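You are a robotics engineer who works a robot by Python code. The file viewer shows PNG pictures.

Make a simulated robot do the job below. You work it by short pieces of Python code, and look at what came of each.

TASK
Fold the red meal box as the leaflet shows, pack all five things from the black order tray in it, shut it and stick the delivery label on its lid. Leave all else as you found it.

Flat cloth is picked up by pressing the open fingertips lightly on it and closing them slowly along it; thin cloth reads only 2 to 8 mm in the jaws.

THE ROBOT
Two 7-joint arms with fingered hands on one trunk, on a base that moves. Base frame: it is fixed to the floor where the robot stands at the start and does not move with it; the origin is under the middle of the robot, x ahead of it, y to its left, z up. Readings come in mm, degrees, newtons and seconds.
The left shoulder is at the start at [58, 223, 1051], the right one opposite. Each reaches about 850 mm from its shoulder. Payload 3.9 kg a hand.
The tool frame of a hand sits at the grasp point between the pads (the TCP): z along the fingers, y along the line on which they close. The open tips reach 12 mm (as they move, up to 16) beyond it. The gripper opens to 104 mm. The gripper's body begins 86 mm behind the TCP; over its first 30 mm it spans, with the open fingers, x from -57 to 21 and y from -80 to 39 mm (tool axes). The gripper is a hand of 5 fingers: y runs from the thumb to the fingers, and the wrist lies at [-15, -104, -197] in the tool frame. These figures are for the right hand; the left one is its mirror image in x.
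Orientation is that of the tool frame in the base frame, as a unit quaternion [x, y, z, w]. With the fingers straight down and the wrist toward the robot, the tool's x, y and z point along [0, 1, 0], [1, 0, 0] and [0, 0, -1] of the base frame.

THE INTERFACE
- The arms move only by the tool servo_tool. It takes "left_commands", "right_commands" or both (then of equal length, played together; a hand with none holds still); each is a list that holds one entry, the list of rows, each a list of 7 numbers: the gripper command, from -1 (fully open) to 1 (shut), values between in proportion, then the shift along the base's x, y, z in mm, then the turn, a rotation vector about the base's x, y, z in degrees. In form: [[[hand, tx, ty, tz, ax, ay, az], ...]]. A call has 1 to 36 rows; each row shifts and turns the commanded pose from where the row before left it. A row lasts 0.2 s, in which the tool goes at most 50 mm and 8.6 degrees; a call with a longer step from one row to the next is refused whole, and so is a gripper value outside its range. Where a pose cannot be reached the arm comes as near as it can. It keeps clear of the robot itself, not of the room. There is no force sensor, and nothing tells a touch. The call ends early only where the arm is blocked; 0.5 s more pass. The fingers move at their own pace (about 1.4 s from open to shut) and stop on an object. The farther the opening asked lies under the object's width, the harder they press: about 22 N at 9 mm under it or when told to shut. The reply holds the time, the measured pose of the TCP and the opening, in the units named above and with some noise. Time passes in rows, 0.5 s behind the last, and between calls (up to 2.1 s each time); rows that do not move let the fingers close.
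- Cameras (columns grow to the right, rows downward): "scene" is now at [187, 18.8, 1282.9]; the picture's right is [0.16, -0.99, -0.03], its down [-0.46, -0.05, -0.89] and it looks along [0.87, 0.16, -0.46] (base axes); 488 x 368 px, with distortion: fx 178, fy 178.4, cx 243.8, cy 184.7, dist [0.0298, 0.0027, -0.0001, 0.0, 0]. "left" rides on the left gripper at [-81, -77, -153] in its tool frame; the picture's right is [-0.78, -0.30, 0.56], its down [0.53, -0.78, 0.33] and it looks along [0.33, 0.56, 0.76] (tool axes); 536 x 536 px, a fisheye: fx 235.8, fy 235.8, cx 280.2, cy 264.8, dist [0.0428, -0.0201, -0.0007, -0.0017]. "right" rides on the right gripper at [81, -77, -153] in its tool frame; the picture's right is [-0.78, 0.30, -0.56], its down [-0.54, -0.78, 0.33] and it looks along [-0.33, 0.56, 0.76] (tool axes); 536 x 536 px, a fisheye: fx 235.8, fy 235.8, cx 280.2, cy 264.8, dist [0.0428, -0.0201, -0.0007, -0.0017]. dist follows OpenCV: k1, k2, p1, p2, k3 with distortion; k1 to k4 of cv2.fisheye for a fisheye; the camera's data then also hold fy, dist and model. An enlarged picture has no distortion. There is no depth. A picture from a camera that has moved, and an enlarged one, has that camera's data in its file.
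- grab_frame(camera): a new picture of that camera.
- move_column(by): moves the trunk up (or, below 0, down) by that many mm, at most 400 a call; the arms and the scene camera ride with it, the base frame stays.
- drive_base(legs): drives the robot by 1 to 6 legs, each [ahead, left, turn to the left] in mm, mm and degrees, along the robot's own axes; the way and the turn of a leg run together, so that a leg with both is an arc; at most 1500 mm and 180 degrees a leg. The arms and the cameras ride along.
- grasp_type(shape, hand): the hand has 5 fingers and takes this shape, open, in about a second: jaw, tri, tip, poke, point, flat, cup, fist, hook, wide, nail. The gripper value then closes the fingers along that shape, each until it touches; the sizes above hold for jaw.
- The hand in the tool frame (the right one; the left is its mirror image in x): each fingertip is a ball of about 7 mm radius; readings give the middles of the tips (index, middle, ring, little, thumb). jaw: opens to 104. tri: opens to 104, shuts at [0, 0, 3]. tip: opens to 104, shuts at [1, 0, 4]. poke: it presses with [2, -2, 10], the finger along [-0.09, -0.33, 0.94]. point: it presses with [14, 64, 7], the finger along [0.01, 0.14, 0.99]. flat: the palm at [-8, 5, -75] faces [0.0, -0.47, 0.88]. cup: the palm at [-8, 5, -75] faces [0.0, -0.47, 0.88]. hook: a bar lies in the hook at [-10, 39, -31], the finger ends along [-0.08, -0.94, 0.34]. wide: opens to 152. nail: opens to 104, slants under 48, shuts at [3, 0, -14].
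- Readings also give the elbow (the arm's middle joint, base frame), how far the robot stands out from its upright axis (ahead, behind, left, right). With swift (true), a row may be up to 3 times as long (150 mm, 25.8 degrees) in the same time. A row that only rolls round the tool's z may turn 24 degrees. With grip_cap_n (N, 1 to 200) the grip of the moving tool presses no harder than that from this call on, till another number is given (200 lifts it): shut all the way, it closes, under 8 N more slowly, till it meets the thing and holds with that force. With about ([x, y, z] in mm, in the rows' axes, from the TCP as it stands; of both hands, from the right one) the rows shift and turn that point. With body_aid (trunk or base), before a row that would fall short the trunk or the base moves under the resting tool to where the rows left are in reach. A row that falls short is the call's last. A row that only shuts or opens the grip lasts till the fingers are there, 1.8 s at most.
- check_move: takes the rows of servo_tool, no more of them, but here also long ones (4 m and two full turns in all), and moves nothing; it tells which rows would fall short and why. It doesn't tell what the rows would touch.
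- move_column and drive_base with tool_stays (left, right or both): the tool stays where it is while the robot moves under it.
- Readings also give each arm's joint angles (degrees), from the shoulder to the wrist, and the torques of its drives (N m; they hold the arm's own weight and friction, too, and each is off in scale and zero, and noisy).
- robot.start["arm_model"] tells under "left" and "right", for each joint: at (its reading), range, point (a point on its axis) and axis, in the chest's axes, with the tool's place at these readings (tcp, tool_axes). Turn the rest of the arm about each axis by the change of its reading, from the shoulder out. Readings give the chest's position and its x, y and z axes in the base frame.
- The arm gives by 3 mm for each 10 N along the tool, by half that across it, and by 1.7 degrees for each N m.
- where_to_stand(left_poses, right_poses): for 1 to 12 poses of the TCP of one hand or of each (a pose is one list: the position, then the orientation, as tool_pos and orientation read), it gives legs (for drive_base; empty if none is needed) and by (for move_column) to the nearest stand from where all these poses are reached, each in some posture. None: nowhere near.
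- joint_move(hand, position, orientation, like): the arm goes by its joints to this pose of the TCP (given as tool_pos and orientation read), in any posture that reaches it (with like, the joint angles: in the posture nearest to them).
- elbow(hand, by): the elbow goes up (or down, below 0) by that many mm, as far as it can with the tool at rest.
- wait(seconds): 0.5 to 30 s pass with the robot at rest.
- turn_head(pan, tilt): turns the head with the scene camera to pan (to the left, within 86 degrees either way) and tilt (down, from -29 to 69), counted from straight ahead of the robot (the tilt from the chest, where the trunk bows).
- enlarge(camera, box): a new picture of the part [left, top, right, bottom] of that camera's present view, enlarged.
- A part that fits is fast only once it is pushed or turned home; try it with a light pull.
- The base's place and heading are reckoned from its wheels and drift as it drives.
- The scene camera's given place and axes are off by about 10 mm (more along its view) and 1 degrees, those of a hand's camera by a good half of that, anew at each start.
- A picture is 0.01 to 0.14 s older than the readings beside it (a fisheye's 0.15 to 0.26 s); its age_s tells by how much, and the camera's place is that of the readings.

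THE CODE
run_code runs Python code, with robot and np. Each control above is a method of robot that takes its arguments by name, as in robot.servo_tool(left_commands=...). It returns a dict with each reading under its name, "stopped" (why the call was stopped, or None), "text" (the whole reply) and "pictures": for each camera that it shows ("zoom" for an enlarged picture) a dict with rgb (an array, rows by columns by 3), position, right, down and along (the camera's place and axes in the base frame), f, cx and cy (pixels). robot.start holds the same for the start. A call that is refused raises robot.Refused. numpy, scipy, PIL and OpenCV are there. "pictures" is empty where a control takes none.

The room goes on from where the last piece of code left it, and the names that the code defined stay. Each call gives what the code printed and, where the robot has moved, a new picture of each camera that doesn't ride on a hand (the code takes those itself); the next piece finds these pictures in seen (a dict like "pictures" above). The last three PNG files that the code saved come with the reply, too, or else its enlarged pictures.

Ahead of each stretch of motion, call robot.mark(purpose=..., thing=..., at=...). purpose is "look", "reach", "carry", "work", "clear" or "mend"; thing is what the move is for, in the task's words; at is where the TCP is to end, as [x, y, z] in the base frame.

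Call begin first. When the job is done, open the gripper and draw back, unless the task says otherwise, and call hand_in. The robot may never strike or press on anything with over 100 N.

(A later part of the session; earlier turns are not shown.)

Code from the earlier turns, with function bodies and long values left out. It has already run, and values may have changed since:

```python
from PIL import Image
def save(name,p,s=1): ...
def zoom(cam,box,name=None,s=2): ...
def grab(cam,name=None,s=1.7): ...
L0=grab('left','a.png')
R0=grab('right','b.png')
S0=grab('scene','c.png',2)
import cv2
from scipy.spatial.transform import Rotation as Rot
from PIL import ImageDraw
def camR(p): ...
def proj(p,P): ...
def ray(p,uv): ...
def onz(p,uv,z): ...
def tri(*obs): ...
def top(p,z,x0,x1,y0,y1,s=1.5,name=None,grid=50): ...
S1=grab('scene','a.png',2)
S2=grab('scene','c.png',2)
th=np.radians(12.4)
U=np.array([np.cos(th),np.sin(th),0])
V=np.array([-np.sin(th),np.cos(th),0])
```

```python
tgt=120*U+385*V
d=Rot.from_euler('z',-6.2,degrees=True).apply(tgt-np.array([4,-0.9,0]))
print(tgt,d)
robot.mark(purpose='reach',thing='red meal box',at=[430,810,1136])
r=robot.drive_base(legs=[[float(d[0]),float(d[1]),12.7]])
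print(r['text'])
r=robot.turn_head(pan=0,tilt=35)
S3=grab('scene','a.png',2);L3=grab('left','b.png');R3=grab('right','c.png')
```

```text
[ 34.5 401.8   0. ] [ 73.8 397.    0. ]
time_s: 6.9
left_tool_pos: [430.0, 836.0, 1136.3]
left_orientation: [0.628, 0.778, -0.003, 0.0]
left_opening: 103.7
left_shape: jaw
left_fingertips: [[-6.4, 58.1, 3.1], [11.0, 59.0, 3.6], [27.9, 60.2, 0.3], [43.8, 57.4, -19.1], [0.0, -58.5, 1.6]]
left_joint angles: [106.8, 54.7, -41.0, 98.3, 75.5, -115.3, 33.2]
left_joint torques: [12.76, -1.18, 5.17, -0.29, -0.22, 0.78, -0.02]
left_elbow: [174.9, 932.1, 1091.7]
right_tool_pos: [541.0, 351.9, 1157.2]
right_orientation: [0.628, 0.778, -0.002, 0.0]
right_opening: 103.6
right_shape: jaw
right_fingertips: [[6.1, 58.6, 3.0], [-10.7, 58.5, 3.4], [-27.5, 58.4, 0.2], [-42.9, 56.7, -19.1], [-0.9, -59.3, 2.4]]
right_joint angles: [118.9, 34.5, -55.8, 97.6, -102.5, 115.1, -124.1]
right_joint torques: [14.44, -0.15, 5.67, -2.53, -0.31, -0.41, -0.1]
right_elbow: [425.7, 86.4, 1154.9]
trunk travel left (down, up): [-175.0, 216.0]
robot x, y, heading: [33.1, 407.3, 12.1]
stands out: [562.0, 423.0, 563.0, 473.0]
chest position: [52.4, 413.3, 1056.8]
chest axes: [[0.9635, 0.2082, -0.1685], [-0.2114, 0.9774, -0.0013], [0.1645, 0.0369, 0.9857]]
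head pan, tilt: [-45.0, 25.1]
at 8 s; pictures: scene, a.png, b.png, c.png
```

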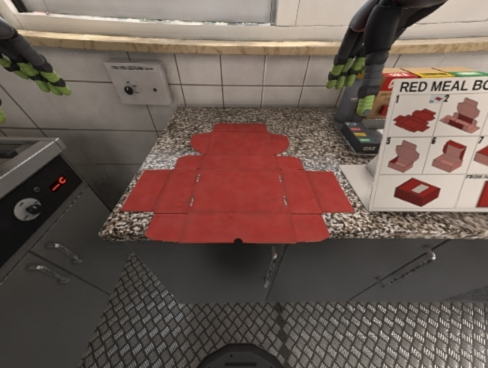

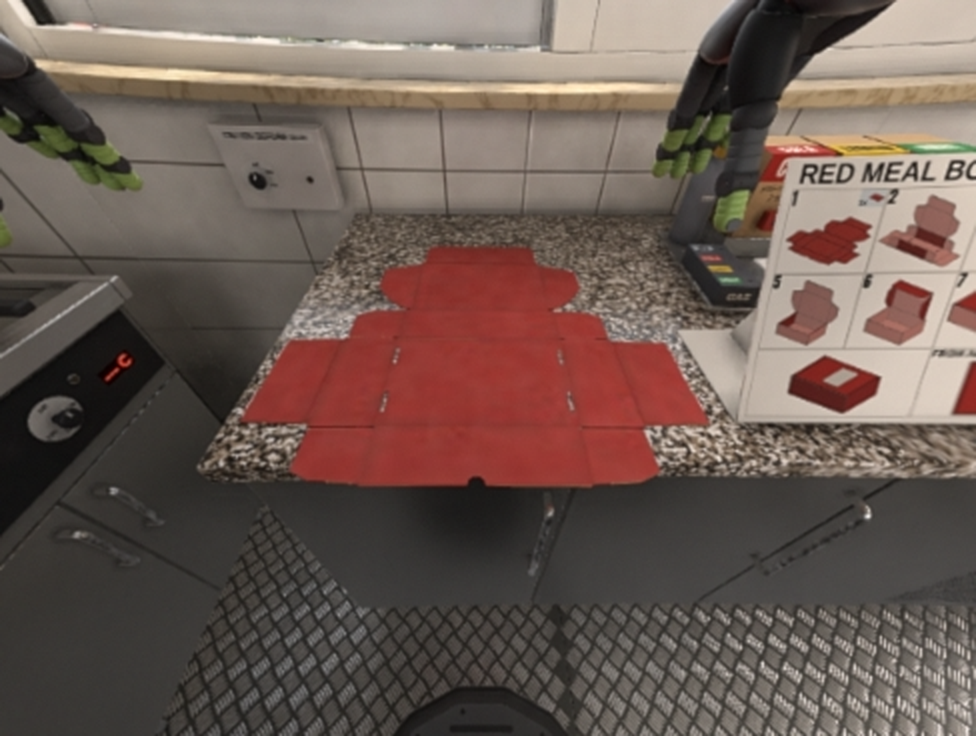

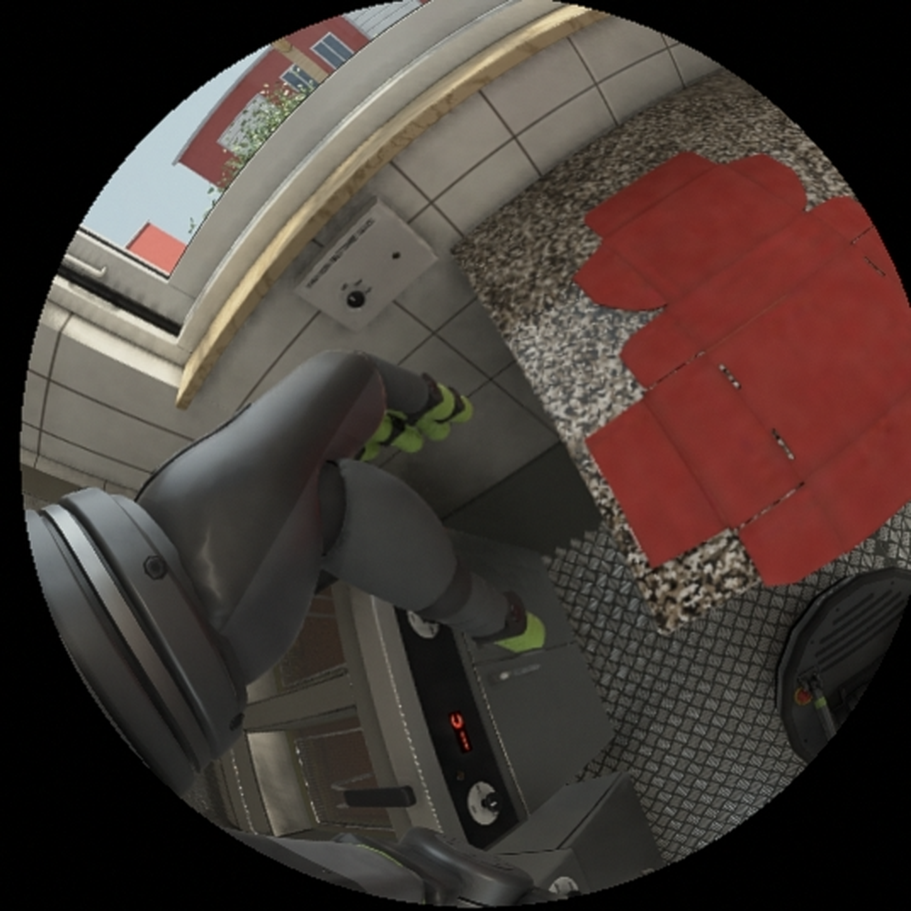

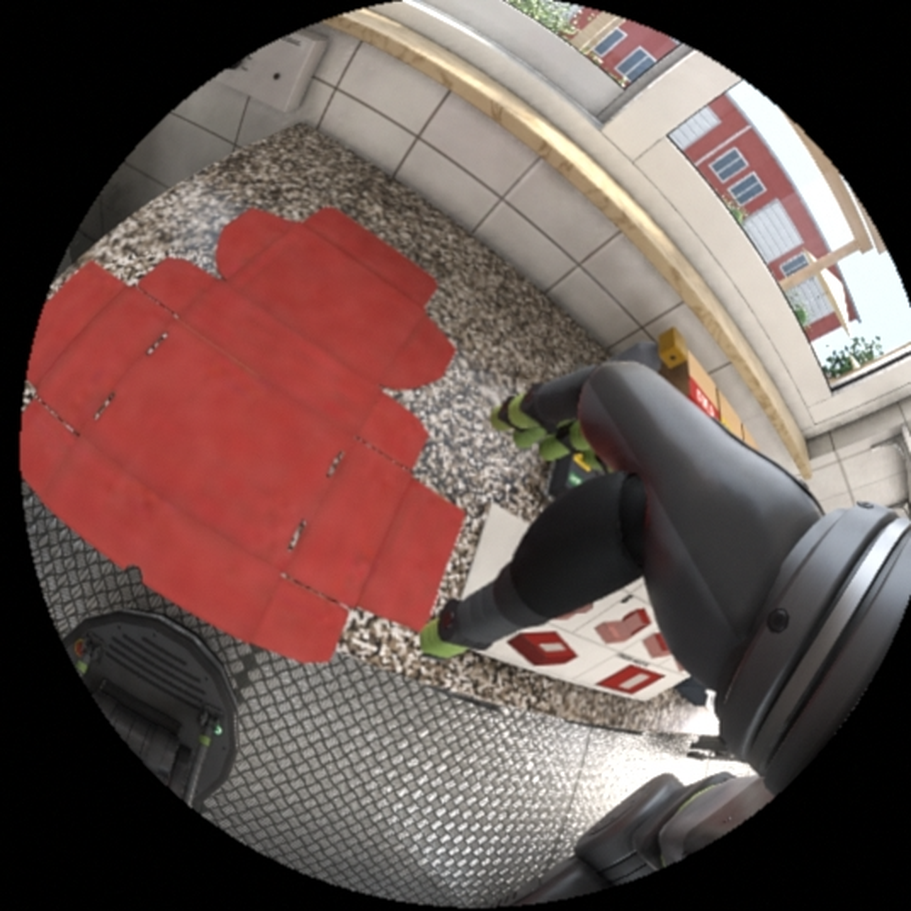

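```python
TH=12.2
RW=Rot.from_euler('z',TH,degrees=True).as_matrix()  # W -> base
def toW(p):
    q=dict(p)
    for k in ('position','right','down','along'): q[k]=RW.T@np.array(p[k],float)
    return q
ZA=toW(zoom('scene',[95,160,215,250],'a.png',2))
ZB=toW(zoom('scene',[260,160,380,250],'b.png',2))
ZC=toW(zoom('scene',[175,100,305,190],'c.png',2))
for z in (ZA,ZB,ZC): print({k:(v if k!='rgb' else v.shape) for k,v in z.items()})
```

```text
{'position': array([ 293.2,  392.6, 1253.6]), 'right': array([ 0., -1.,  0.]), 'down': array([-0.7, -0. , -0.7]), 'along': array([ 0.7,  0. , -0.7]), 'f': 741.1, 'cx': 606.7, 'cy': 102.5, 'age_s': 0.115, 'rgb': (372, 488, 3)}
{'position': array([ 293.2,  392.6, 1253.6]), 'right': array([ 0., -1.,  0.]), 'down': array([-0.7, -0. , -0.7]), 'along': array([ 0.7,  0. , -0.7]), 'f': 738.4, 'cx': -67.0, 'cy': 102.6, 'age_s': 0.115, 'rgb': (372, 488, 3)}
{'position': array([ 293.2,  392.6, 1253.6]), 'right': array([ 0., -1.,  0.]), 'down': array([-0.7, -0. , -0.7]), 'along': array([ 0.7,  0. , -0.7]), 'f': 671.0, 'cx': 258.2, 'cy': 334.3, 'age_s': 0.115, 'rgb': (372, 488, 3)}
at 8 s; pictures: a.png, b.png, c.png
```

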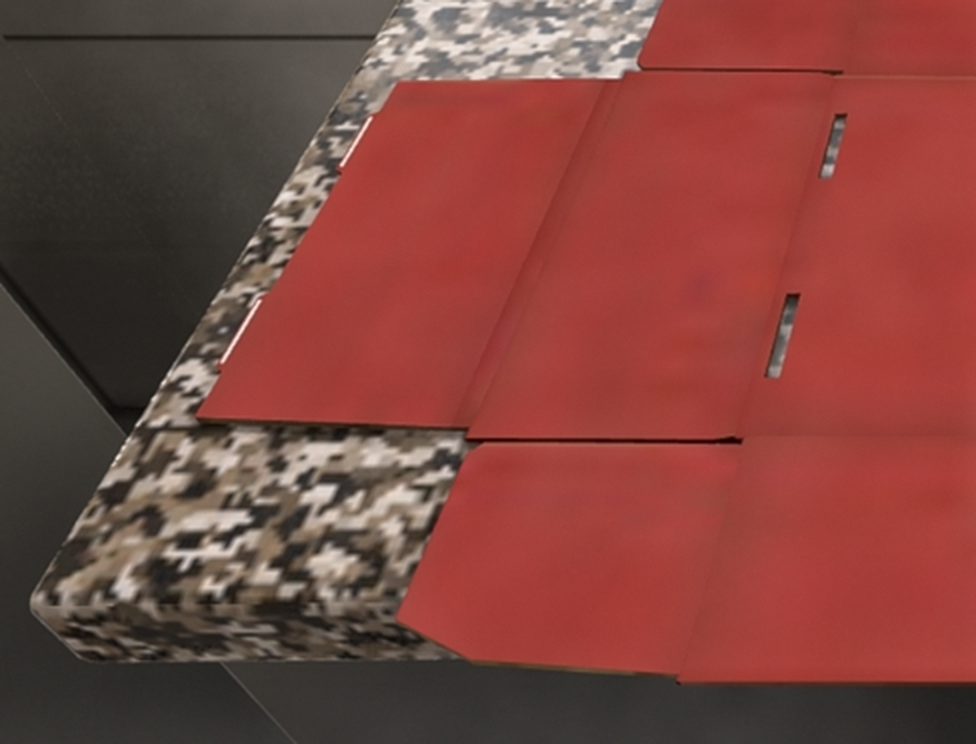

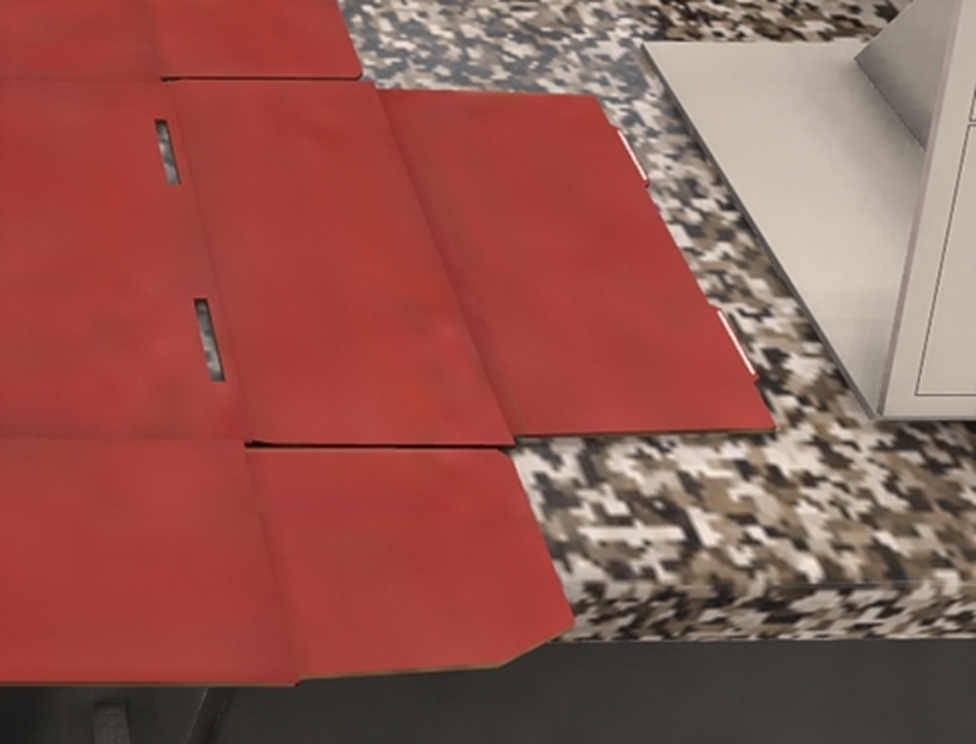

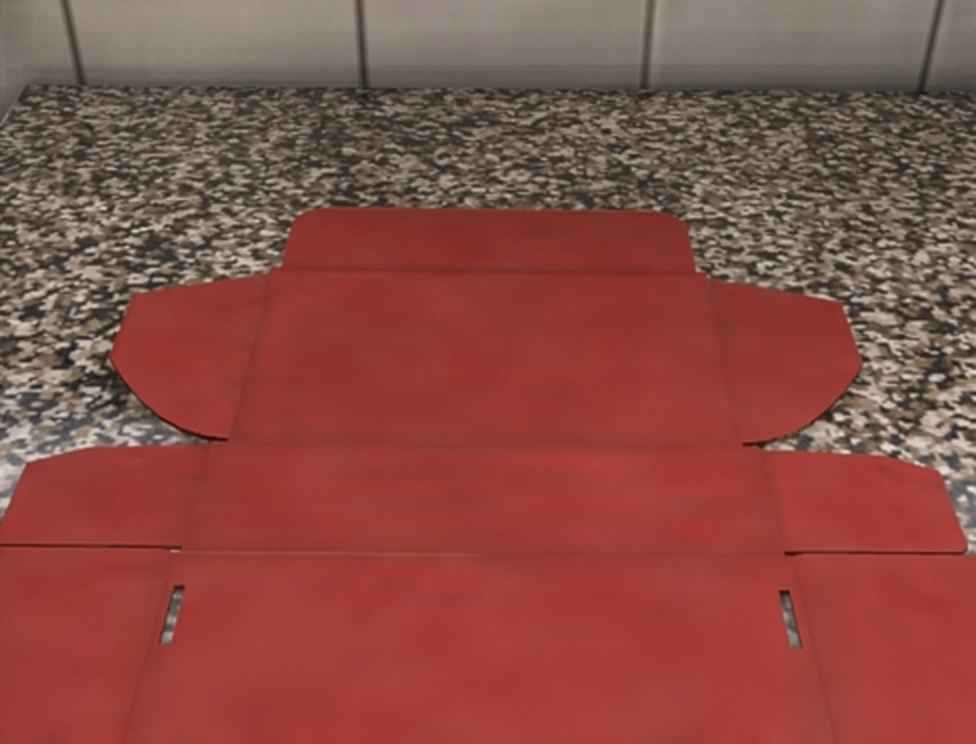

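```python
LA=toW(zoom('left',[330,190,500,380],'a.png',1.8))
RA=toW(zoom('right',[130,220,300,400],'b.png',1.8))
RB=toW(zoom('right',[20,110,200,290],'c.png',1.8))
for z in (LA,RA,RB): print({k:(np.round(v,3).tolist() if k!='rgb' else v.shape) for k,v in z.items()})
print(np.round(camR(toW(L3)),3).tolist())
```

```text
{'position': [519.762, 644.619, 1289.1], 'right': [-0.296, -0.778, -0.554], 'down': [-0.778, 0.533, -0.332], 'along': [0.554, 0.333, -0.763], 'f': 422.8, 'cx': -90.8, 'cy': 202.0, 'age_s': 0.233, 'rgb': (536, 536, 3)}
{'position': [527.085, 311.755, 1310.3], 'right': [0.296, -0.776, 0.557], 'down': [-0.777, -0.535, -0.331], 'along': [0.555, -0.335, -0.762], 'f': 554.2, 'cx': 471.9, 'cy': 121.7, 'age_s': 0.237, 'rgb': (536, 536, 3)}
{'position': [527.085, 311.755, 1310.3], 'right': [0.296, -0.776, 0.557], 'down': [-0.777, -0.535, -0.331], 'along': [0.555, -0.335, -0.762], 'f': 230.1, 'cx': 493.3, 'cy': 493.3, 'age_s': 0.237, 'rgb': (536, 536, 3)}
[[-0.296, -0.778, -0.554], [-0.778, 0.533, -0.332], [0.554, 0.333, -0.763]]
at 8 s; pictures: a.png, b.png, c.png
```

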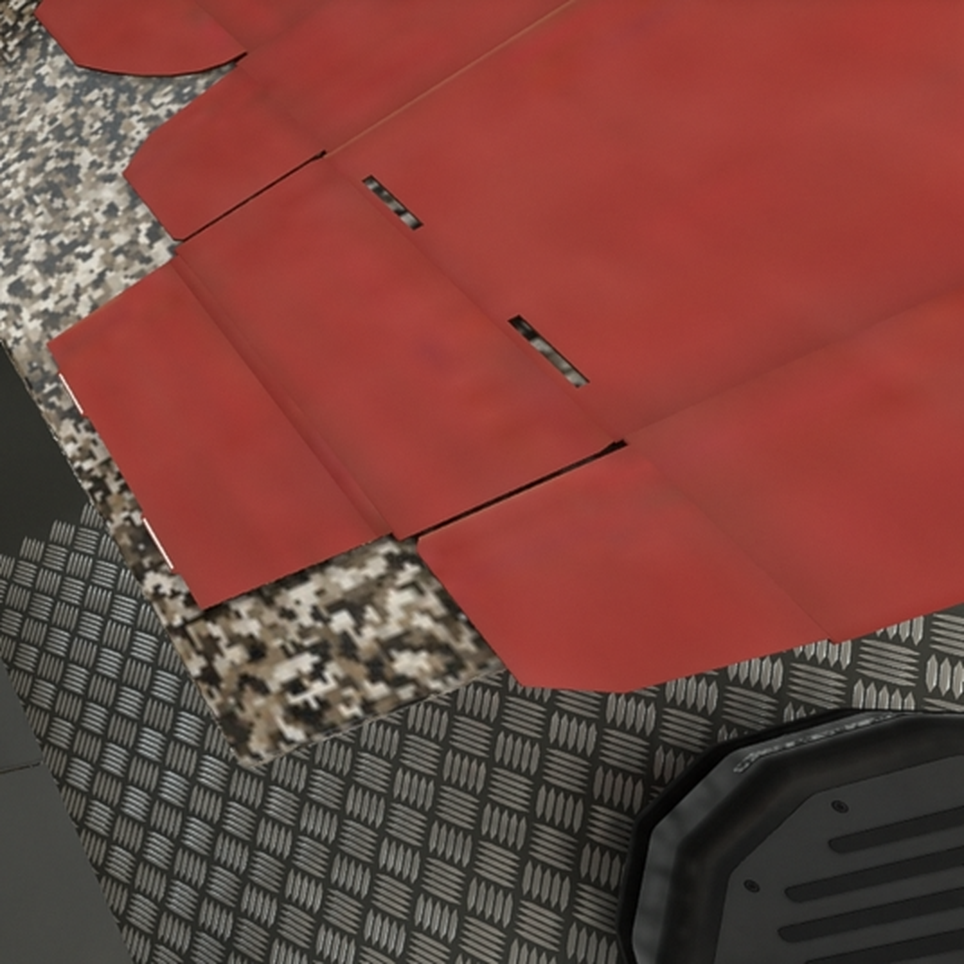

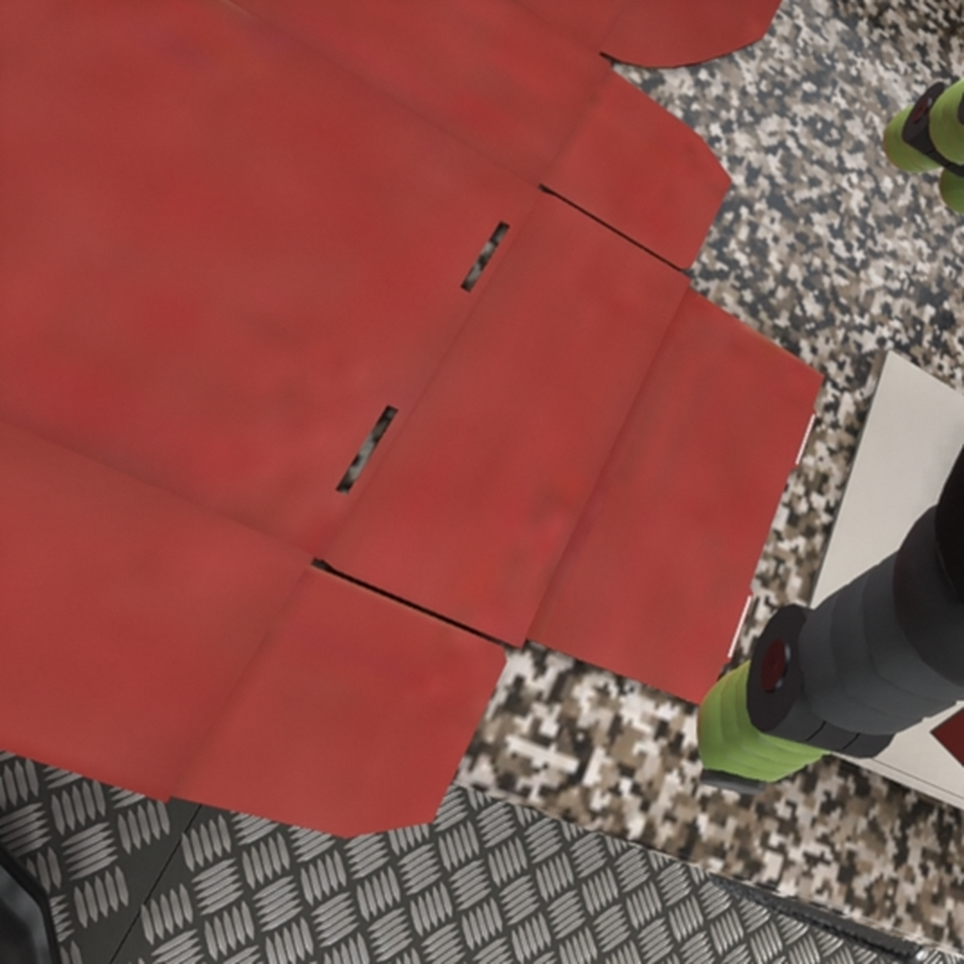

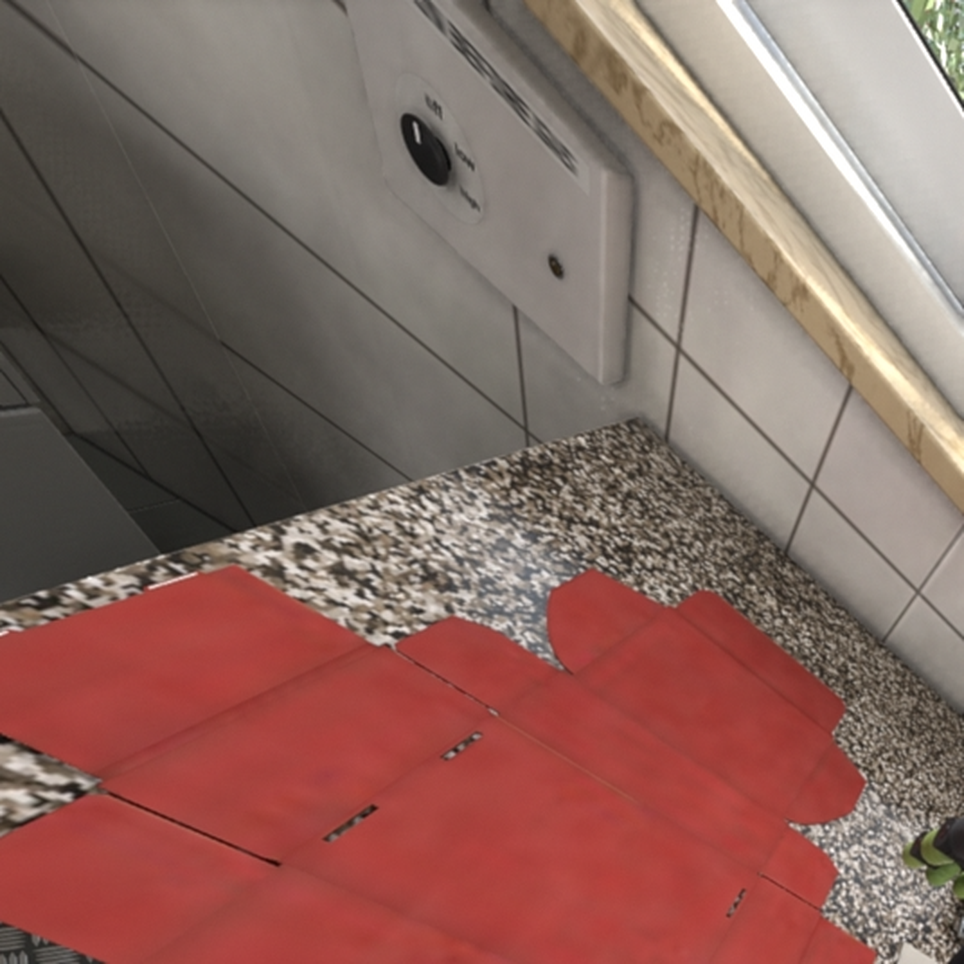

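```python
st=robot.check_move(left_commands=[[[-1,0,0,0,0,0,0]]]); print(st['text'][:600])
print(r['text'])
rS3=r
ZF=toW(zoom('scene',[315,45,395,125],'a.png',2))
ZG=toW(zoom('scene',[0,40,90,130],'b.png',2))
def tipsW(r,h):
    R=Rot.from_quat(r[h+'_orientation']).as_matrix()
    return (RW.T@(np.array(r[h+'_tool_pos'])[:,None]+R@np.array(r[h+'_fingertips']).T)).T
def mark_pts(p,P,name,s=2,rad=7):
    im=Image.fromarray(p['rgb']).resize((int(p['rgb'].shape[1]*s),int(p['rgb'].shape[0]*s)),Image.LANCZOS);d=ImageDraw.Draw(im)
    for X in np.atleast_2d(P):
        q=(proj(p,X)[0]+0.5)*s; rr=rad*p['f']/max(1,((X-p['position'])@p['along']))*s
        d.ellipse([q[0]-rr,q[1]-rr,q[0]+rr,q[1]+rr],outline=(0,255,255))
    im.save(name)
mark_pts(ZF,tipsW(rS3,'right'),'a.png');mark_pts(ZG,tipsW(rS3,'left'),'b.png')
print(proj(ZF,tipsW(rS3,'right'))*2,proj(ZG,tipsW(rS3,'left'))*2)
```

```text
every row is in reach
left fingertips at the last pose, as now bent (base frame): [[486.0, 841.0, 1135.0], [483.0, 858.0, 1134.0], [481.0, 874.0, 1138.0], [475.0, 889.0, 1157.0], [370.0, 822.0, 1136.0]]
time_s: 8.4
left_tool_pos: [429.5, 834.8, 1136.5]
left_orientation: [0.628, 0.778, -0.002, 0.0]
left_opening: 103.7
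left_shape: jaw
left_fingertips: [[-6.4, 58.1, 3.1], [11.0, 59.0, 3.6], [27.9, 60.2, 0.3], [43.8, 57.4, -19.1], [0.0, -58.5, 1.6]]
left_joint angles: [106.8, 54.7, -41.0, 98.4, 75.5, -115.3, 33.2]
left_joint torques: [12.5, -1.63, 5.29, -0.43, -0.34, 0.81, -0.09]
left_elbow: [174.9, 932.1, 1091.7]
right_tool_pos: [539.9, 351.9, 1157.3]
right_orientation: [0.628, 0.778, -0.002, 0.0]
right_opening: 103.6
right_shape: jaw
right_fingertips: [[6.1, 58.6, 3.0], [-10.7, 58.5, 3.4], [-27.5, 58.4, 0.2], [-42.9, 56.7, -19.1], [-0.9, -59.3, 2.4]]
right_joint angles: [118.9, 34.6, -55.7, 97.6, -102.5, 115.1, -124.1]
right_joint torques: [13.94, -0.16, 5.64, -2.72, -0.37, -0.5, -0.12]
right_elbow: [425.7, 86.4, 1154.9]
trunk travel left (down, up): [-175.0, 216.0]
robot x, y, heading: [33.1, 407.3, 12.1]
stands out: [562.0, 424.0, 562.0, 473.0]
chest position: [51.0, 413.1, 1056.0]
chest axes: [[0.9635, 0.2082, -0.1684], [-0.2113, 0.9774, -0.0007], [0.1644, 0.0363, 0.9857]]
head pan, tilt: [0.0, 34.9]
[[256.7 339.1]
 [342.3 341.3]
 [435.4 323. ]
 [564.6 209.1]
 [579.7 575.6]] [[556.8 433.6]
 [483.7 434.7]
 [401.7 417.3]
 [250.1 325. ]
 [ 41.3 665.2]]
at 8 s; pictures: scene, a.png, b.png
```

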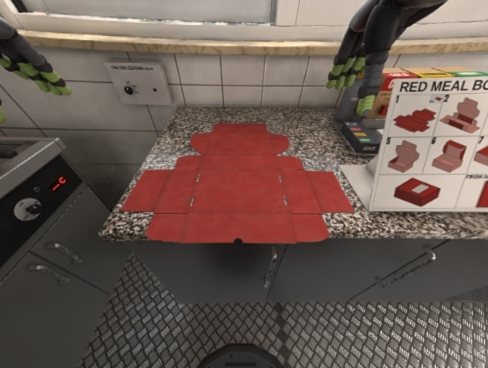

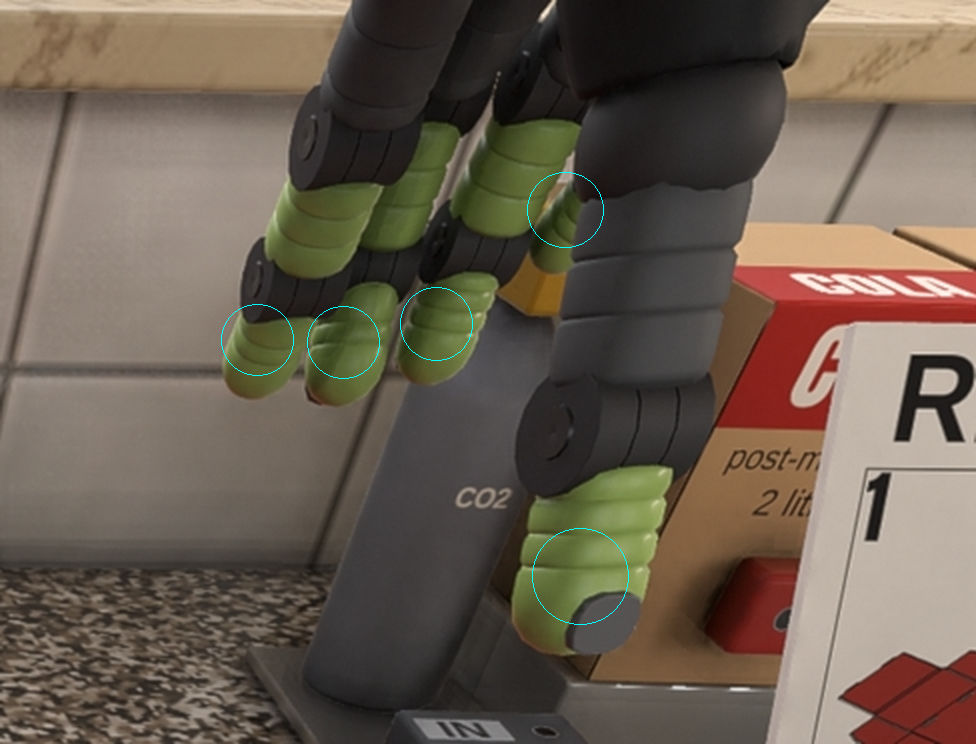

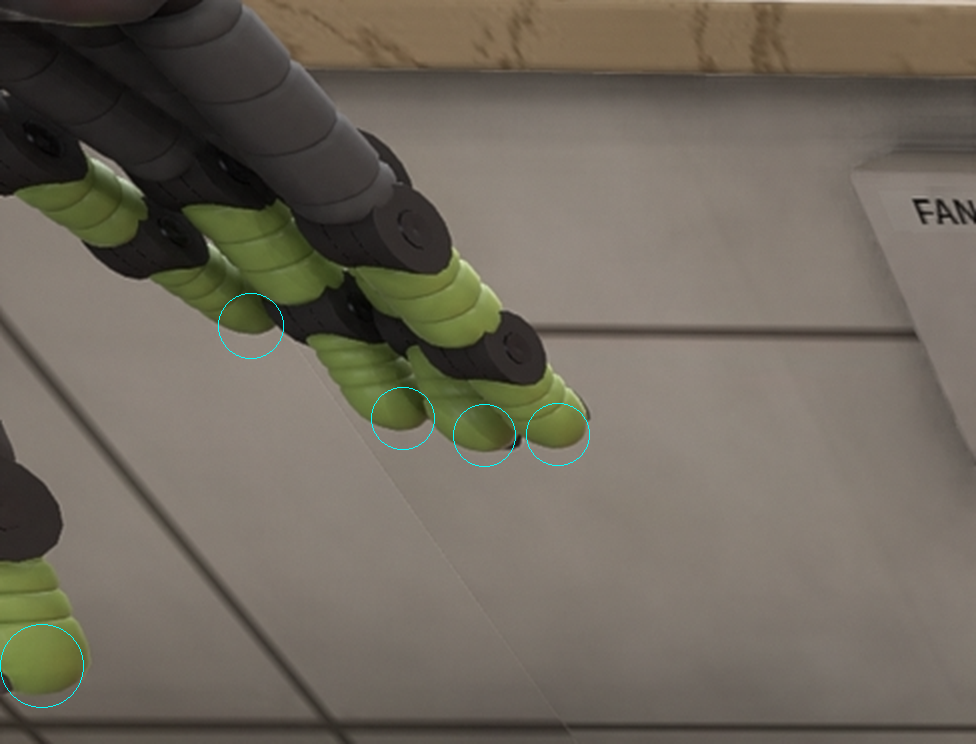

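```python
from scipy.optimize import least_squares
S0w,S1w,S2w,S3w,L0w,R0w,L3w,R3w=[toW(p) for p in (S0,S1,S2,S3,L0,R0,L3,R3)]
def corr(p,c):
    R=camR(p); Rn=Rot.from_rotvec(np.radians(c[3:6])).as_matrix()@R
    q=dict(p); q['position']=p['position']+R.T@c[:3]; q['right'],q['down'],q['along']=Rn
    return q
PIC={'ZA':(ZA,0,2),'ZB':(ZB,0,2),'ZC':(ZC,0,2),'ZF':(ZF,0,2),'ZG':(ZG,0,2),'S3':(S3w,0,2),'LA':(LA,1,1.8),'L3':(L3w,1,1.7),'RA':(RA,2,1.8),'RB':(RB,2,1.8),'R3':(R3w,2,1.7),
     'S0':(S0w,0,2),'L0':(L0w,1,1.7),'R0':(R0w,2,1.7),'S1':(S1w,0,2)}
F={'sLf':dict(ZA=(833,146),LA=(393,202),RB=(462,746),ZC=(172,615),R3=(157,344),L3=(731,376)),
'sLn':dict(ZA=(783,335),LA=(549,351),RB=(351,823),R3=(105,406),L3=(783,444),L0=(404,653)),
'fLf':dict(ZA=(398,81),LA=(48,345),RB=(236,566),L0=(314,632)),
'fLn':dict(ZA=(197,417),LA=(204,608),L0=(345,720)),
'iLn':dict(ZA=(742,440),LA=(626,443),RB=(280,864)),
'eLn':dict(ZA=(397,619),LA=(520,684)),
'eLf':dict(ZC=(26,464),LA=(124,175),RB=(450,618)),
'wL':dict(ZC=(227,439),LA=(246,54),RB=(571,673)),
'sRf':dict(ZB=(167,151),RA=(485,257),ZC=(791,619),RB=(737,903),L3=(875,265),L0=(508,479)),
'sRn':dict(ZB=(210,339),RA=(367,449),L0=(547,538)),
'fRf':dict(ZB=(597,97),RA=(823,377),S0=(408,427),L0=(592,364),S1=(793,349)),
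'fRn':dict(ZB=(775,428),S0=(398,492),L0=(686,451),S1=(754,407),R0=(87,332)),
'iRn':dict(ZB=(246,443),RA=(314,561)),
'eRn':dict(ZB=(575,622),RA=(433,822)),
'eRf':dict(ZC=(939,471),RA=(731,184)),
'wR':dict(ZC=(744,444),RA=(600,54)),
'iRf':dict(ZB=(162,78),RA=(540,187),ZC=(786,553)),
'notch':dict(S3=(476,478),S0=(127,559),L0=(518,685),S1=(534,352)),
'wLt':dict(ZC=(133,295),RB=(592,569),L3=(573,277)),
'wRt':dict(ZC=(843,304),RB=(865,782),R3=(454,349)),
}
NP={'lamp':dict(S3=(310,180),L3=(396,255),RB=(556,266),S1=(587,173)),
'leafTL':dict(S3=(785,156),S0=(411,286),L0=(501,171)),
'leafBL':dict(S3=(742,421),S0=(421,489),L0=(709,421),R0=(111,338)),
'leafTR':dict(S0=(681,279),R0=(580,259)),
'leafBR':dict(S0=(694,473),R0=(433,467))}
tr=tipsW(rS3,'right');tl=tipsW(rS3,'left')
KN=[('ZF',tr[0],(258,364)),('ZF',tr[1],(343,369)),('ZF',tr[2],(433,349)),('ZF',tr[4],(572,600)),('ZG',tl[0],(555,417)),('ZG',tl[1],(484,421)),('ZG',tl[2],(400,400)),('ZG',tl[3],(250,303)),('ZG',tl[4],(42,648)),
 ('R3',tr[0],(503,419)),('R3',tr[4],(434,640)),('L3',tl[0],(461,408)),('L3',tl[4],(530,634))]
def px(q,s): return (np.array(q,float)+0.5)/s-0.5
def unpack(x):
    C=x[:18].reshape(3,6);h=x[18];od=x[19:22];P={}
    i=22
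    for k in F: P[k]=np.array([x[i],x[i+1],h]);i+=2
    for k in NP: P[k]=x[i:i+3];i+=3
    return C,h,od,P
def cams(C,od):
    out={}
    for k,(p,ci,s) in PIC.items():
        q=corr(p,C[ci])
        if k in('S0','L0','R0','S1'):
            Rz=Rot.from_euler('z',od[2],degrees=True).as_matrix()
            for a in('position','right','down','along'): q[a]=Rz@q[a]
            q['position']=q['position']+[od[0],od[1],0]
        out[k]=q
    return out
def res(x,verbose=False):
    C,h,od,P=unpack(x);cm=cams(C,od);o=[]
    for D in (F,NP):
      for k,ob in D.items():
        for c,q in ob.items():
            e=(proj(cm[c],P[k])[0]-px(q,PIC[c][2]))/0.8; o+=list(e)
            if verbose and np.linalg.norm(e)>2: print(k,c,e)
    for c,X,q in KN:
        e=(proj(cm[c],X)[0]-px(q,PIC[c][2]))/(3.5 if c[0]=='Z' else 2); o+=list(e)
        if verbose: print(c,e)
    o+=list(C[0]/[7,7,12,.8,.8,.8])+list(C[1]/[4,4,7,.5,.5,.5])+list(C[2]/[4,4,7,.5,.5,.5])+list(od/[6,6,.5])
    return np.array(o)
x0=[0]*18+[885,0,0,0]
for k,ob in F.items():
    c=list(ob)[0];x0+=list(onz(PIC[c][0],px(ob[c],PIC[c][2]),885)[:2])
for k,ob in NP.items(): x0+=list(tri(*[(PIC[c][0],px(q,PIC[c][2])) for c,q in ob.items()])[0])
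sol=least_squares(res,np.array(x0,float),loss='soft_l1')
res(sol.x,True);C,h,od,P=unpack(sol.x)
print(np.round(C,2).tolist(),h,od,np.sqrt(np.diag(np.linalg.inv(sol.jac.T@sol.jac)))[:22])
for k in P: print(k,P[k])
```

```text
fRn S0 [-2.5 -0.2]
fRn S1 [-2.1  1.1]
leafTL S0 [2.5 0.1]
ZF [-0.3 -0.3]
ZF [-0.3 -0.5]
ZF [0. 0.]
ZF [0.1 0.6]
ZG [0.3 0.3]
ZG [-0.1 -0.3]
ZG [0.1 0.1]
ZG [-0.1  0.4]
ZG [-0.8 -0.3]
R3 [-0.5 -0.1]
R3 [ 0.9 -0. ]
L3 [1.2 0.3]
L3 [ 0.1 -1.5]
[[-0.71, -0.98, -1.22, -0.03, -0.37, 0.72], [-3.33, 4.08, 2.91, 1.29, 0.39, -0.06], [-1.41, 3.8, 1.43, 0.51, 0.09, 0.3]] 884.325538881245 [0.2 0.3 0. ] [1.7 1.  0.7 0.1 0.2 0.1 1.4 1.7 1.2 0.2 0.3 0.2 1.3 1.3 1.4 0.2 0.2 0.2
 1.9 1.7 2.7 0.2]
sLf [698.1 531.  884.3]
sLn [606.4 530.  884.3]
fLf [730.6 704.  884.3]
fLn [570.2 702.1 884.3]
iLn [564.2 533.6 884.3]
eLn [502.8 614.4 884.3]
eLf [798.8 617.4 884.3]
wL [821.5 529.3 884.3]
sRf [700.4 277.7 884.3]
sRn [608.9 276.9 884.3]
fRf [735.3 105.4 884.3]
fRn [575.4 104.5 884.3]
iRn [567.  272.1 884.3]
eRn [506.7 190.4 884.3]
eRf [803.1 193.7 884.3]
wR [823.2 282.7 884.3]
iRf [742.8 273.8 884.3]
notch [494.4 401.9 884.3]
wLt [955.4 600.3 884.3]
wRt [956.9 214.6 884.3]
lamp [1205.   811.4  970.3]
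leafTL [ 741.8   68.3 1143.6]
leafBL [578.   66.4 889.2]
leafTR [ 730.9 -344.8 1145.8]
leafBR [ 589.  -352.9  881.8]
at 8 s; pictures: none, as the robot has not moved
```

```python
CAL={'scene':C[0].copy(),'left':C[1].copy(),'right':C[2].copy()}
def G(cam,name=None,s=None):
    p=robot.grab_frame(camera=cam)['pictures'][cam]
    if name: save(name,p,s or (2 if cam=='scene' else 1.7))
    return corr(toW(p),CAL[cam])
def Zm(cam,box,name=None,s=None):
    p=robot.enlarge(camera=cam,box=[float(b) for b in box])['pictures']['zoom']
    if name: save(name,p,s or (2 if cam=='scene' else 1.7))
    return corr(toW(p),CAL[cam])
def mosaic(ps,z,x0,x1,y0,y1,s,name,grid=50):
    acc=None
    for p in ps:
        im=np.array(top(p,z,x0,x1,y0,y1,s,None,0))
        if acc is None: acc=im
        else:
            m=cv2.erode((im.sum(2)>0).astype(np.uint8),np.ones((7,7)))>0; acc[m]=im[m]
    I=Image.fromarray(acc);d=ImageDraw.Draw(I,'RGBA')
    for x in range(int(np.ceil(x0/grid))*grid,int(x1)+1,grid):
        d.line([0,(x1-x)*s,I.width,(x1-x)*s],fill=(0,255,255,50)); d.text((2,(x1-x)*s),str(x),fill=(255,255,0))
    for y in range(int(np.ceil(y0/grid))*grid,int(y1)+1,grid):
        d.line([(y1-y)*s,0,(y1-y)*s,I.height],fill=(0,255,255,50)); d.text(((y1-y)*s,2),str(y),fill=(255,255,0))
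    I.save(name);return I
ZD=Zm('scene',[180,160,300,250])
ps=[corr(S3w,CAL['scene'])]+[corr(p,CAL['scene']) for p in (ZC,ZA,ZB)]+[ZD]
mosaic(ps,884.3,470,1100,40,760,1.5,'a.png');
zA,zB,zC=[corr(p,CAL['scene']) for p in (ZA,ZB,ZC)]
for n,p,qs in [('A',zA,[(469,438),(468,428),(457,428),(621,81),(606,81),(624,72),(833,75),(678,683),(742,436),(33,603),(400,605),(220,365),(261,295),(340,167),(372,116)]),('B',zB,[(514,444),(516,435),(526,435),(374,82),(297,684),(246,440),(900,584),(641,43),(872,418)]),('C',zC,[(272,268),(696,273),(315,208),(665,211),(209,445),(762,448),(110,356),(862,363),(25,86),(900,94)])]:
    for q in qs: print(n,q,onz(p,px(q,2),884.3))
```

```text
A (469, 438) [563.7 616.5 884.3]
A (468, 428) [567.5 618.2 884.3]
A (457, 428) [567.4 621.5 884.3]
A (621, 81) [733.  619.3 884.3]
A (606, 81) [732.9 625.  884.3]
A (624, 72) [738.5 619.7 884.3]
A (833, 75) [738.4 538.6 884.3]
A (678, 683) [484.6 532.2 884.3]
A (742, 436) [565.8 533.9 884.3]
A (33, 603) [506.1 715.9 884.3]
A (400, 605) [506.8 615.  884.3]
A (220, 365) [590.8 705.1 884.3]
A (261, 295) [620.6 705.9 884.3]
A (340, 167) [682.7 706.1 884.3]
A (372, 116) [710.7 706.  884.3]
B (514, 444) [567.8 189.  884.3]
B (516, 435) [571.3 187.3 884.3]
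B (526, 435) [571.3 184.1 884.3]
B (374, 82) [742.2 190.5 884.3]
B (297, 684) [487.1 272.7 884.3]
B (246, 440) [568.1 272.1 884.3]
B (900, 584) [520.1  92.5 884.3]
B (641, 43) [769.5  75.  884.3]
B (872, 418) [579.7  71.9 884.3]
C (272, 268) [987.1 529.2 884.3]
C (696, 273) [988.9 290.7 884.3]
C (315, 208) [1061.3  513.4  884.3]
C (665, 211) [1064.6  302.6  884.3]
C (209, 445) [816.5 535.8 884.3]
C (762, 448) [820.7 274.5 884.3]
C (110, 356) [893.  599.2 884.3]
C (862, 363) [897.1 213.3 884.3]
C (25, 86) [1238.8  734.4  884.3]
C (900, 94) [1249.9  123.6  884.3]
at 8 s; pictures: a.png
```

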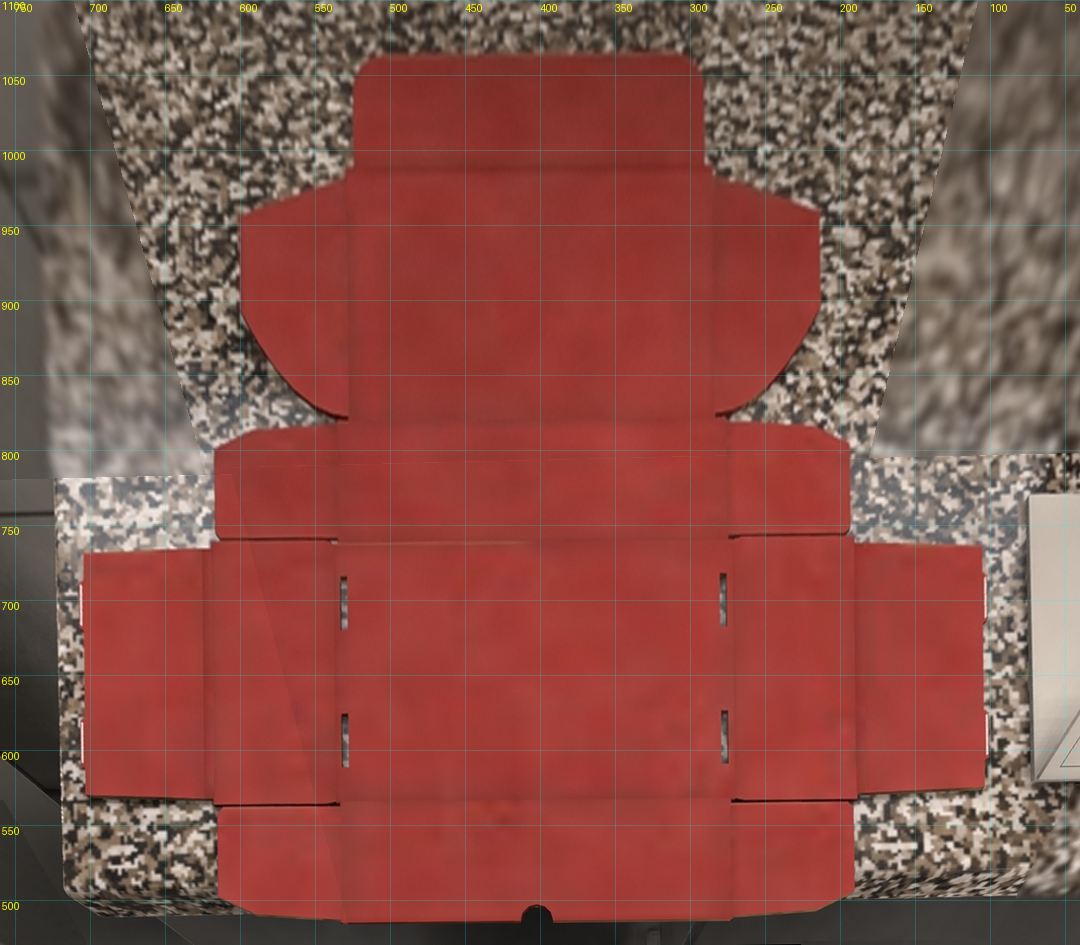

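```python
AM=robot.start['arm_model']
def fk(h,q,full=False):
    m=AM[h];R=np.eye(3);t=np.zeros(3);pts=[];axs=[]
    for i in range(7):
        a=np.array(m['axis'][i]);a=a/np.linalg.norm(a);p=np.array(m['point'][i])
        pts.append(R@p+t);axs.append(R@a)
        Ri=Rot.from_rotvec(a*np.radians(q[i]-m['at'][i])).as_matrix()
        t=R@(p-Ri@p)+t;R=R@Ri
    P=R@np.array(m['tcp'])+t;Ro=R@np.array(m['tool_axes']).T
    return (P,Ro,np.array(pts),np.array(axs)) if full else (P,Ro)
R0m=np.array([[0,1,0],[1,0,0],[0,0,-1.]]).T
def rz(a):return Rot.from_euler('z',a,degrees=True).as_matrix()
def ry(a):return Rot.from_euler('y',a,degrees=True).as_matrix()
def rx(a):return Rot.from_euler('x',a,degrees=True).as_matrix()
def ori(yaw=0,tilt=0,roll=0): return rz(yaw)@rx(roll)@ry(-tilt)@R0m
ST={}
def upd(r):
    ST['r']=r
    for h in('left','right'):
        ST[h]=(RW.T@np.array(r[h+'_tool_pos']),RW.T@Rot.from_quat(r[h+'_orientation']).as_matrix())
    ST['chest']=(RW.T@np.array(r['chest position']),RW.T@np.array(r['chest axes']).T)
upd(rS3)
def ik(h,P,R,q0,chest=None,it=60):
    cp,cR=chest or ST['chest'];Pc=cR.T@(P-cp);Rc=cR.T@R;q=np.array(q0,float);rg=np.array(AM[h]['range'])
    for i in range(it):
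        p,Ro,pts,axs=fk(h,q,True)
        e=np.r_[(Pc-p)/200,Rot.from_matrix(Rc@Ro.T).as_rotvec()]
        if np.linalg.norm(e)<2e-3:break
        J=np.vstack([np.cross(axs,p-pts).T/200,axs.T])
        mg=np.minimum(q-rg[:,0],rg[:,1]-q);w=np.clip(mg/25,0.05,1)
        g=J.T@e; w=np.where(np.sign(g)==np.sign(rg.mean(1)-q),1,w)
        dq=w*(J.T@np.linalg.solve((J*w)@J.T+1e-3*np.eye(6),e))
        dq*=min(1,0.25/np.abs(dq).max());q=np.clip(q+np.degrees(dq),rg[:,0],rg[:,1])
    p,Ro,pts,axs=fk(h,q,True)
    return q,np.linalg.norm(Pc-p),np.degrees(np.linalg.norm(Rot.from_matrix(Rc@Ro.T).as_rotvec())),pts@cR.T+cp
for h in('left','right'):
    q=rS3[h+'_joint angles'];p,Ro,pts,_=fk(h,q,True);cp,cR=ST['chest']
    print(h,cR@p+cp,ST[h][0],pts@cR.T+cp)
    print(np.linalg.norm(pts[3]-pts[1]),np.linalg.norm(pts[5]-pts[3]))
    for e in (2,20,40,120,135,144):
        qq=list(q);qq[3]=e;pts=fk(h,qq,True)[2];print(e,round(np.linalg.norm(pts[5]-pts[1])),end='; ')
print(ST['chest'])
print(tri((corr(S3w,CAL['scene']),px((123,361),2)),(corr(L3w,CAL['left']),px((459,722),1.7))))
print(tri((corr(S3w,CAL['scene']),px((62,418),2)),(corr(L3w,CAL['left']),px((427,618),1.7))))
print(tri((corr(S1w,CAL['scene']),px((326,323),2)),(corr(L3w,CAL['left']),px((484,802),1.7))))
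print(tri((corr(S1w,CAL['scene']),px((365,306),2)),(corr(L3w,CAL['left']),px((461,731),1.7))))
print(tri((corr(S3w,CAL['scene']),px((55,419),2)),(corr(L0w,CAL['left']),px((290,727),1.7))))
Zm('left',[100,330,400,536],'a.png');
```

```text
left [ 593.3  725.5 1137.5] [ 596.2  725.2 1136.5] [[ 174.6  545.8 1050. ]
 [ 174.6  615.3 1050. ]
 [ 230.9  695.5 1057.2]
 [ 371.2  875.  1090.1]
 [ 417.4  842.3 1171. ]
 [ 489.   740.6 1334.8]
 [ 522.   740.5 1290.9]]
328.19649528944507 303.1288171063421
2 631; 20 627; 40 606; 120 350; 135 279; 144 234; right [ 600.5  228.8 1157.9] [ 602.1  229.9 1157.3] [[ 174.6  238.7 1050. ]
 [ 174.5  169.2 1050. ]
 [ 250.9  113.4 1076.8]
 [ 434.1   -3.3 1152.9]
 [ 465.    59.8 1222.5]
 [ 496.1  213.9 1355.1]
 [ 529.2  213.8 1311.2]]
328.2224096357015 303.1692924308459
2 631; 20 628; 40 606; 120 350; 135 279; 144 234; (array([ 137.1,  393. , 1056. ]), array([[ 1. ,  0. ,  0.2],
       [-0. ,  1. ,  0. ],
       [-0.2, -0. ,  1. ]]))
(array([ 526.2,  781.2, 1043.4]), [57.1, 57.1])
(array([ 660.9, 1075. ,  770.4]), [0.8, 0.8])
(array([ 340.4, 1084.3,  761.9]), [1.9, 1.9])
(array([ 465.9, 1084.8,  758.2]), [1.2, 1.2])
(array([ 660.3, 1085. ,  766.9]), [1.6, 1.6])
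at 8 s; pictures: a.png
```

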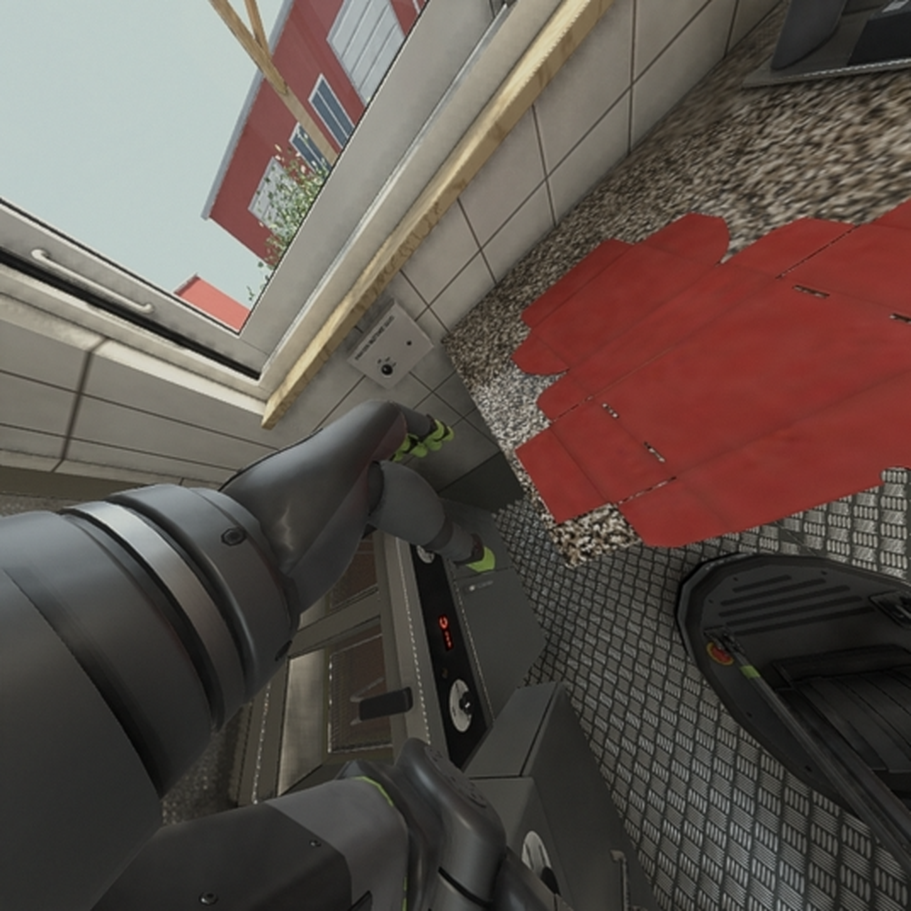

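```python
cp,cR=ST['chest']
def tipP(tip,R,off): return np.array(tip,float)-R@np.array(off,float)
FL=[-10,104,-20]
def test(h,seq,ch,q=None):
    q=q if q is not None else ST['r'][h+'_joint angles']
    for n,P,R in seq:
        q,e,a,pts=ik(h,np.array(P,float),R,q,ch,200)
        print(f'{n:10s}',np.round(q),round(e,1),round(a,1),'elb',np.round(pts[3]),'wr',np.round(pts[5]),round(np.linalg.norm(pts[5]-pts[1])))
for ch in [(cp+[35,115,60],cR)]:
    seq=[]
    for a,yw in[(0,-50),(20,-55),(45,-70),(70,-85),(90,-90),(125,-95)]:
        R=ori(yw,0);seq.append((f'lid{a}',tipP([735+160*np.cos(np.radians(a)),742-min(a,30),878+160*np.sin(np.radians(a))],R,FL),R))
    R=ori(-10,35);seq.append(('fw0',tipP([490,520,872],R,[0,-59,2]),R));seq.append(('fw1',tipP([600,520,940],R,[0,-59,2]),R))
    R=ori(-70,0);seq.append(('earf',tipP([545,750,920],R,FL),R))
    R=ori(-90,0);seq.append(('earb',tipP([750,750,920],R,FL),R))
    R=ori(-90,40);seq.append(('side0',tipP([640,770,872],R,[0,-59,2]),R))
    R=ori(-90,0);seq.append(('side1',[640,690,920],R))
    test('left',seq,ch)
    test('right',[('h0',[620,390,894],ori(60,0,-10)),('h1',[610,550,894],ori(60,0,-20)),('h2',[650,550,894],ori(85,0,0))],ch)
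print(tri((corr(S1w,CAL['scene']),px((398,205),2)),(corr(L3w,CAL['left']),px((350,797),1.7))))
l3=corr(L3w,CAL['left'])
for z in (870,920,970): print(onz(l3,px((412,797),1.7),z),onz(l3,px((345,797),1.7),z))
```

```text
lid0       [ 80.  34. -47.  42.  84. -74. -53.] 0.0 0.0 elb [ 479.  899. 1028.] wr [ 780.  918. 1055.] 603
lid20      [ 86.  33. -48.  42.  85. -80. -53.] 0.1 0.0 elb [ 488.  894. 1054.] wr [ 786.  907. 1110.] 603
lid45      [ 96.  27. -48.  27.  88. -93. -71.] 0.0 0.0 elb [ 508.  867. 1106.] wr [ 800.  916. 1168.] 622
lid70      [ 101.   27.  -49.   24.   90. -105.  -82.] 0.1 0.0 elb [ 508.  864. 1130.] wr [ 796.  922. 1206.] 625
lid90      [  94.   37.  -46.   48.   96. -109.  -73.] 0.1 0.0 elb [ 481.  914. 1096.] wr [ 760.  920. 1215.] 592
lid125     [  79.   49.  -39.   77.  105. -107.  -64.] 0.1 0.0 elb [ 423.  971. 1046.] wr [ 686.  918. 1186.] 518
fw0        [ 34.  15. -68. 143. -34. -98.  49.] 0.0 0.0 elb [347. 798. 820.] wr [ 343.  561. 1009.] 238
fw1        [ 48.  11. -50. 131. -12. -94.  42.] 0.1 0.0 elb [424. 776. 865.] wr [ 453.  561. 1077.] 298
earf       [  2.  75.  17. 117. 107. -79. -47.] 0.1 0.0 elb [ 217. 1048. 1027.] wr [ 497.  955. 1097.] 365
earb       [  83.   34.  -38.   37.   85. -105.  -89.] 0.1 0.0 elb [ 481.  903. 1046.] wr [ 775.  958. 1097.] 610
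side0      [ 42.  38.  -9.  82. 117. -92. -69.] 0.0 0.0 elb [366. 931. 903.] wr [655. 933. 995.] 503
side1      [ 63.  40. -33.  96.  92. -97. -45.] 0.0 0.0 elb [428. 931. 969.] wr [ 655.  794. 1117.] 450
h0         [  85.   52.  -77.  122. -111.   61. -172.] 0.1 0.1 elb [ 420.   37. 1061.] wr [ 551.  309. 1091.] 343
h1         [  87.   21.  -82.  117. -135.   76. -150.] 0.0 0.0 elb [ 516.  186. 1046.] wr [ 512.  486. 1084.] 364
h2         [  87.   21.  -76.   90.  -90.   64. -172.] 20.0 28.6 elb [ 515.  183. 1047.] wr [ 655.  448. 1094.] 475
(array([ 501.2,  828.5, 1109.3]), [52.3, 52.3])
[ 393. 1114.  870.] [ 391.8 1274.9  870. ]
[ 408.1 1058.4  920. ] [ 407.1 1200.1  920. ]
[ 423.2 1002.9  970. ] [ 422.3 1125.3  970. ]
at 8 s; pictures: none, as the robot has not moved
```

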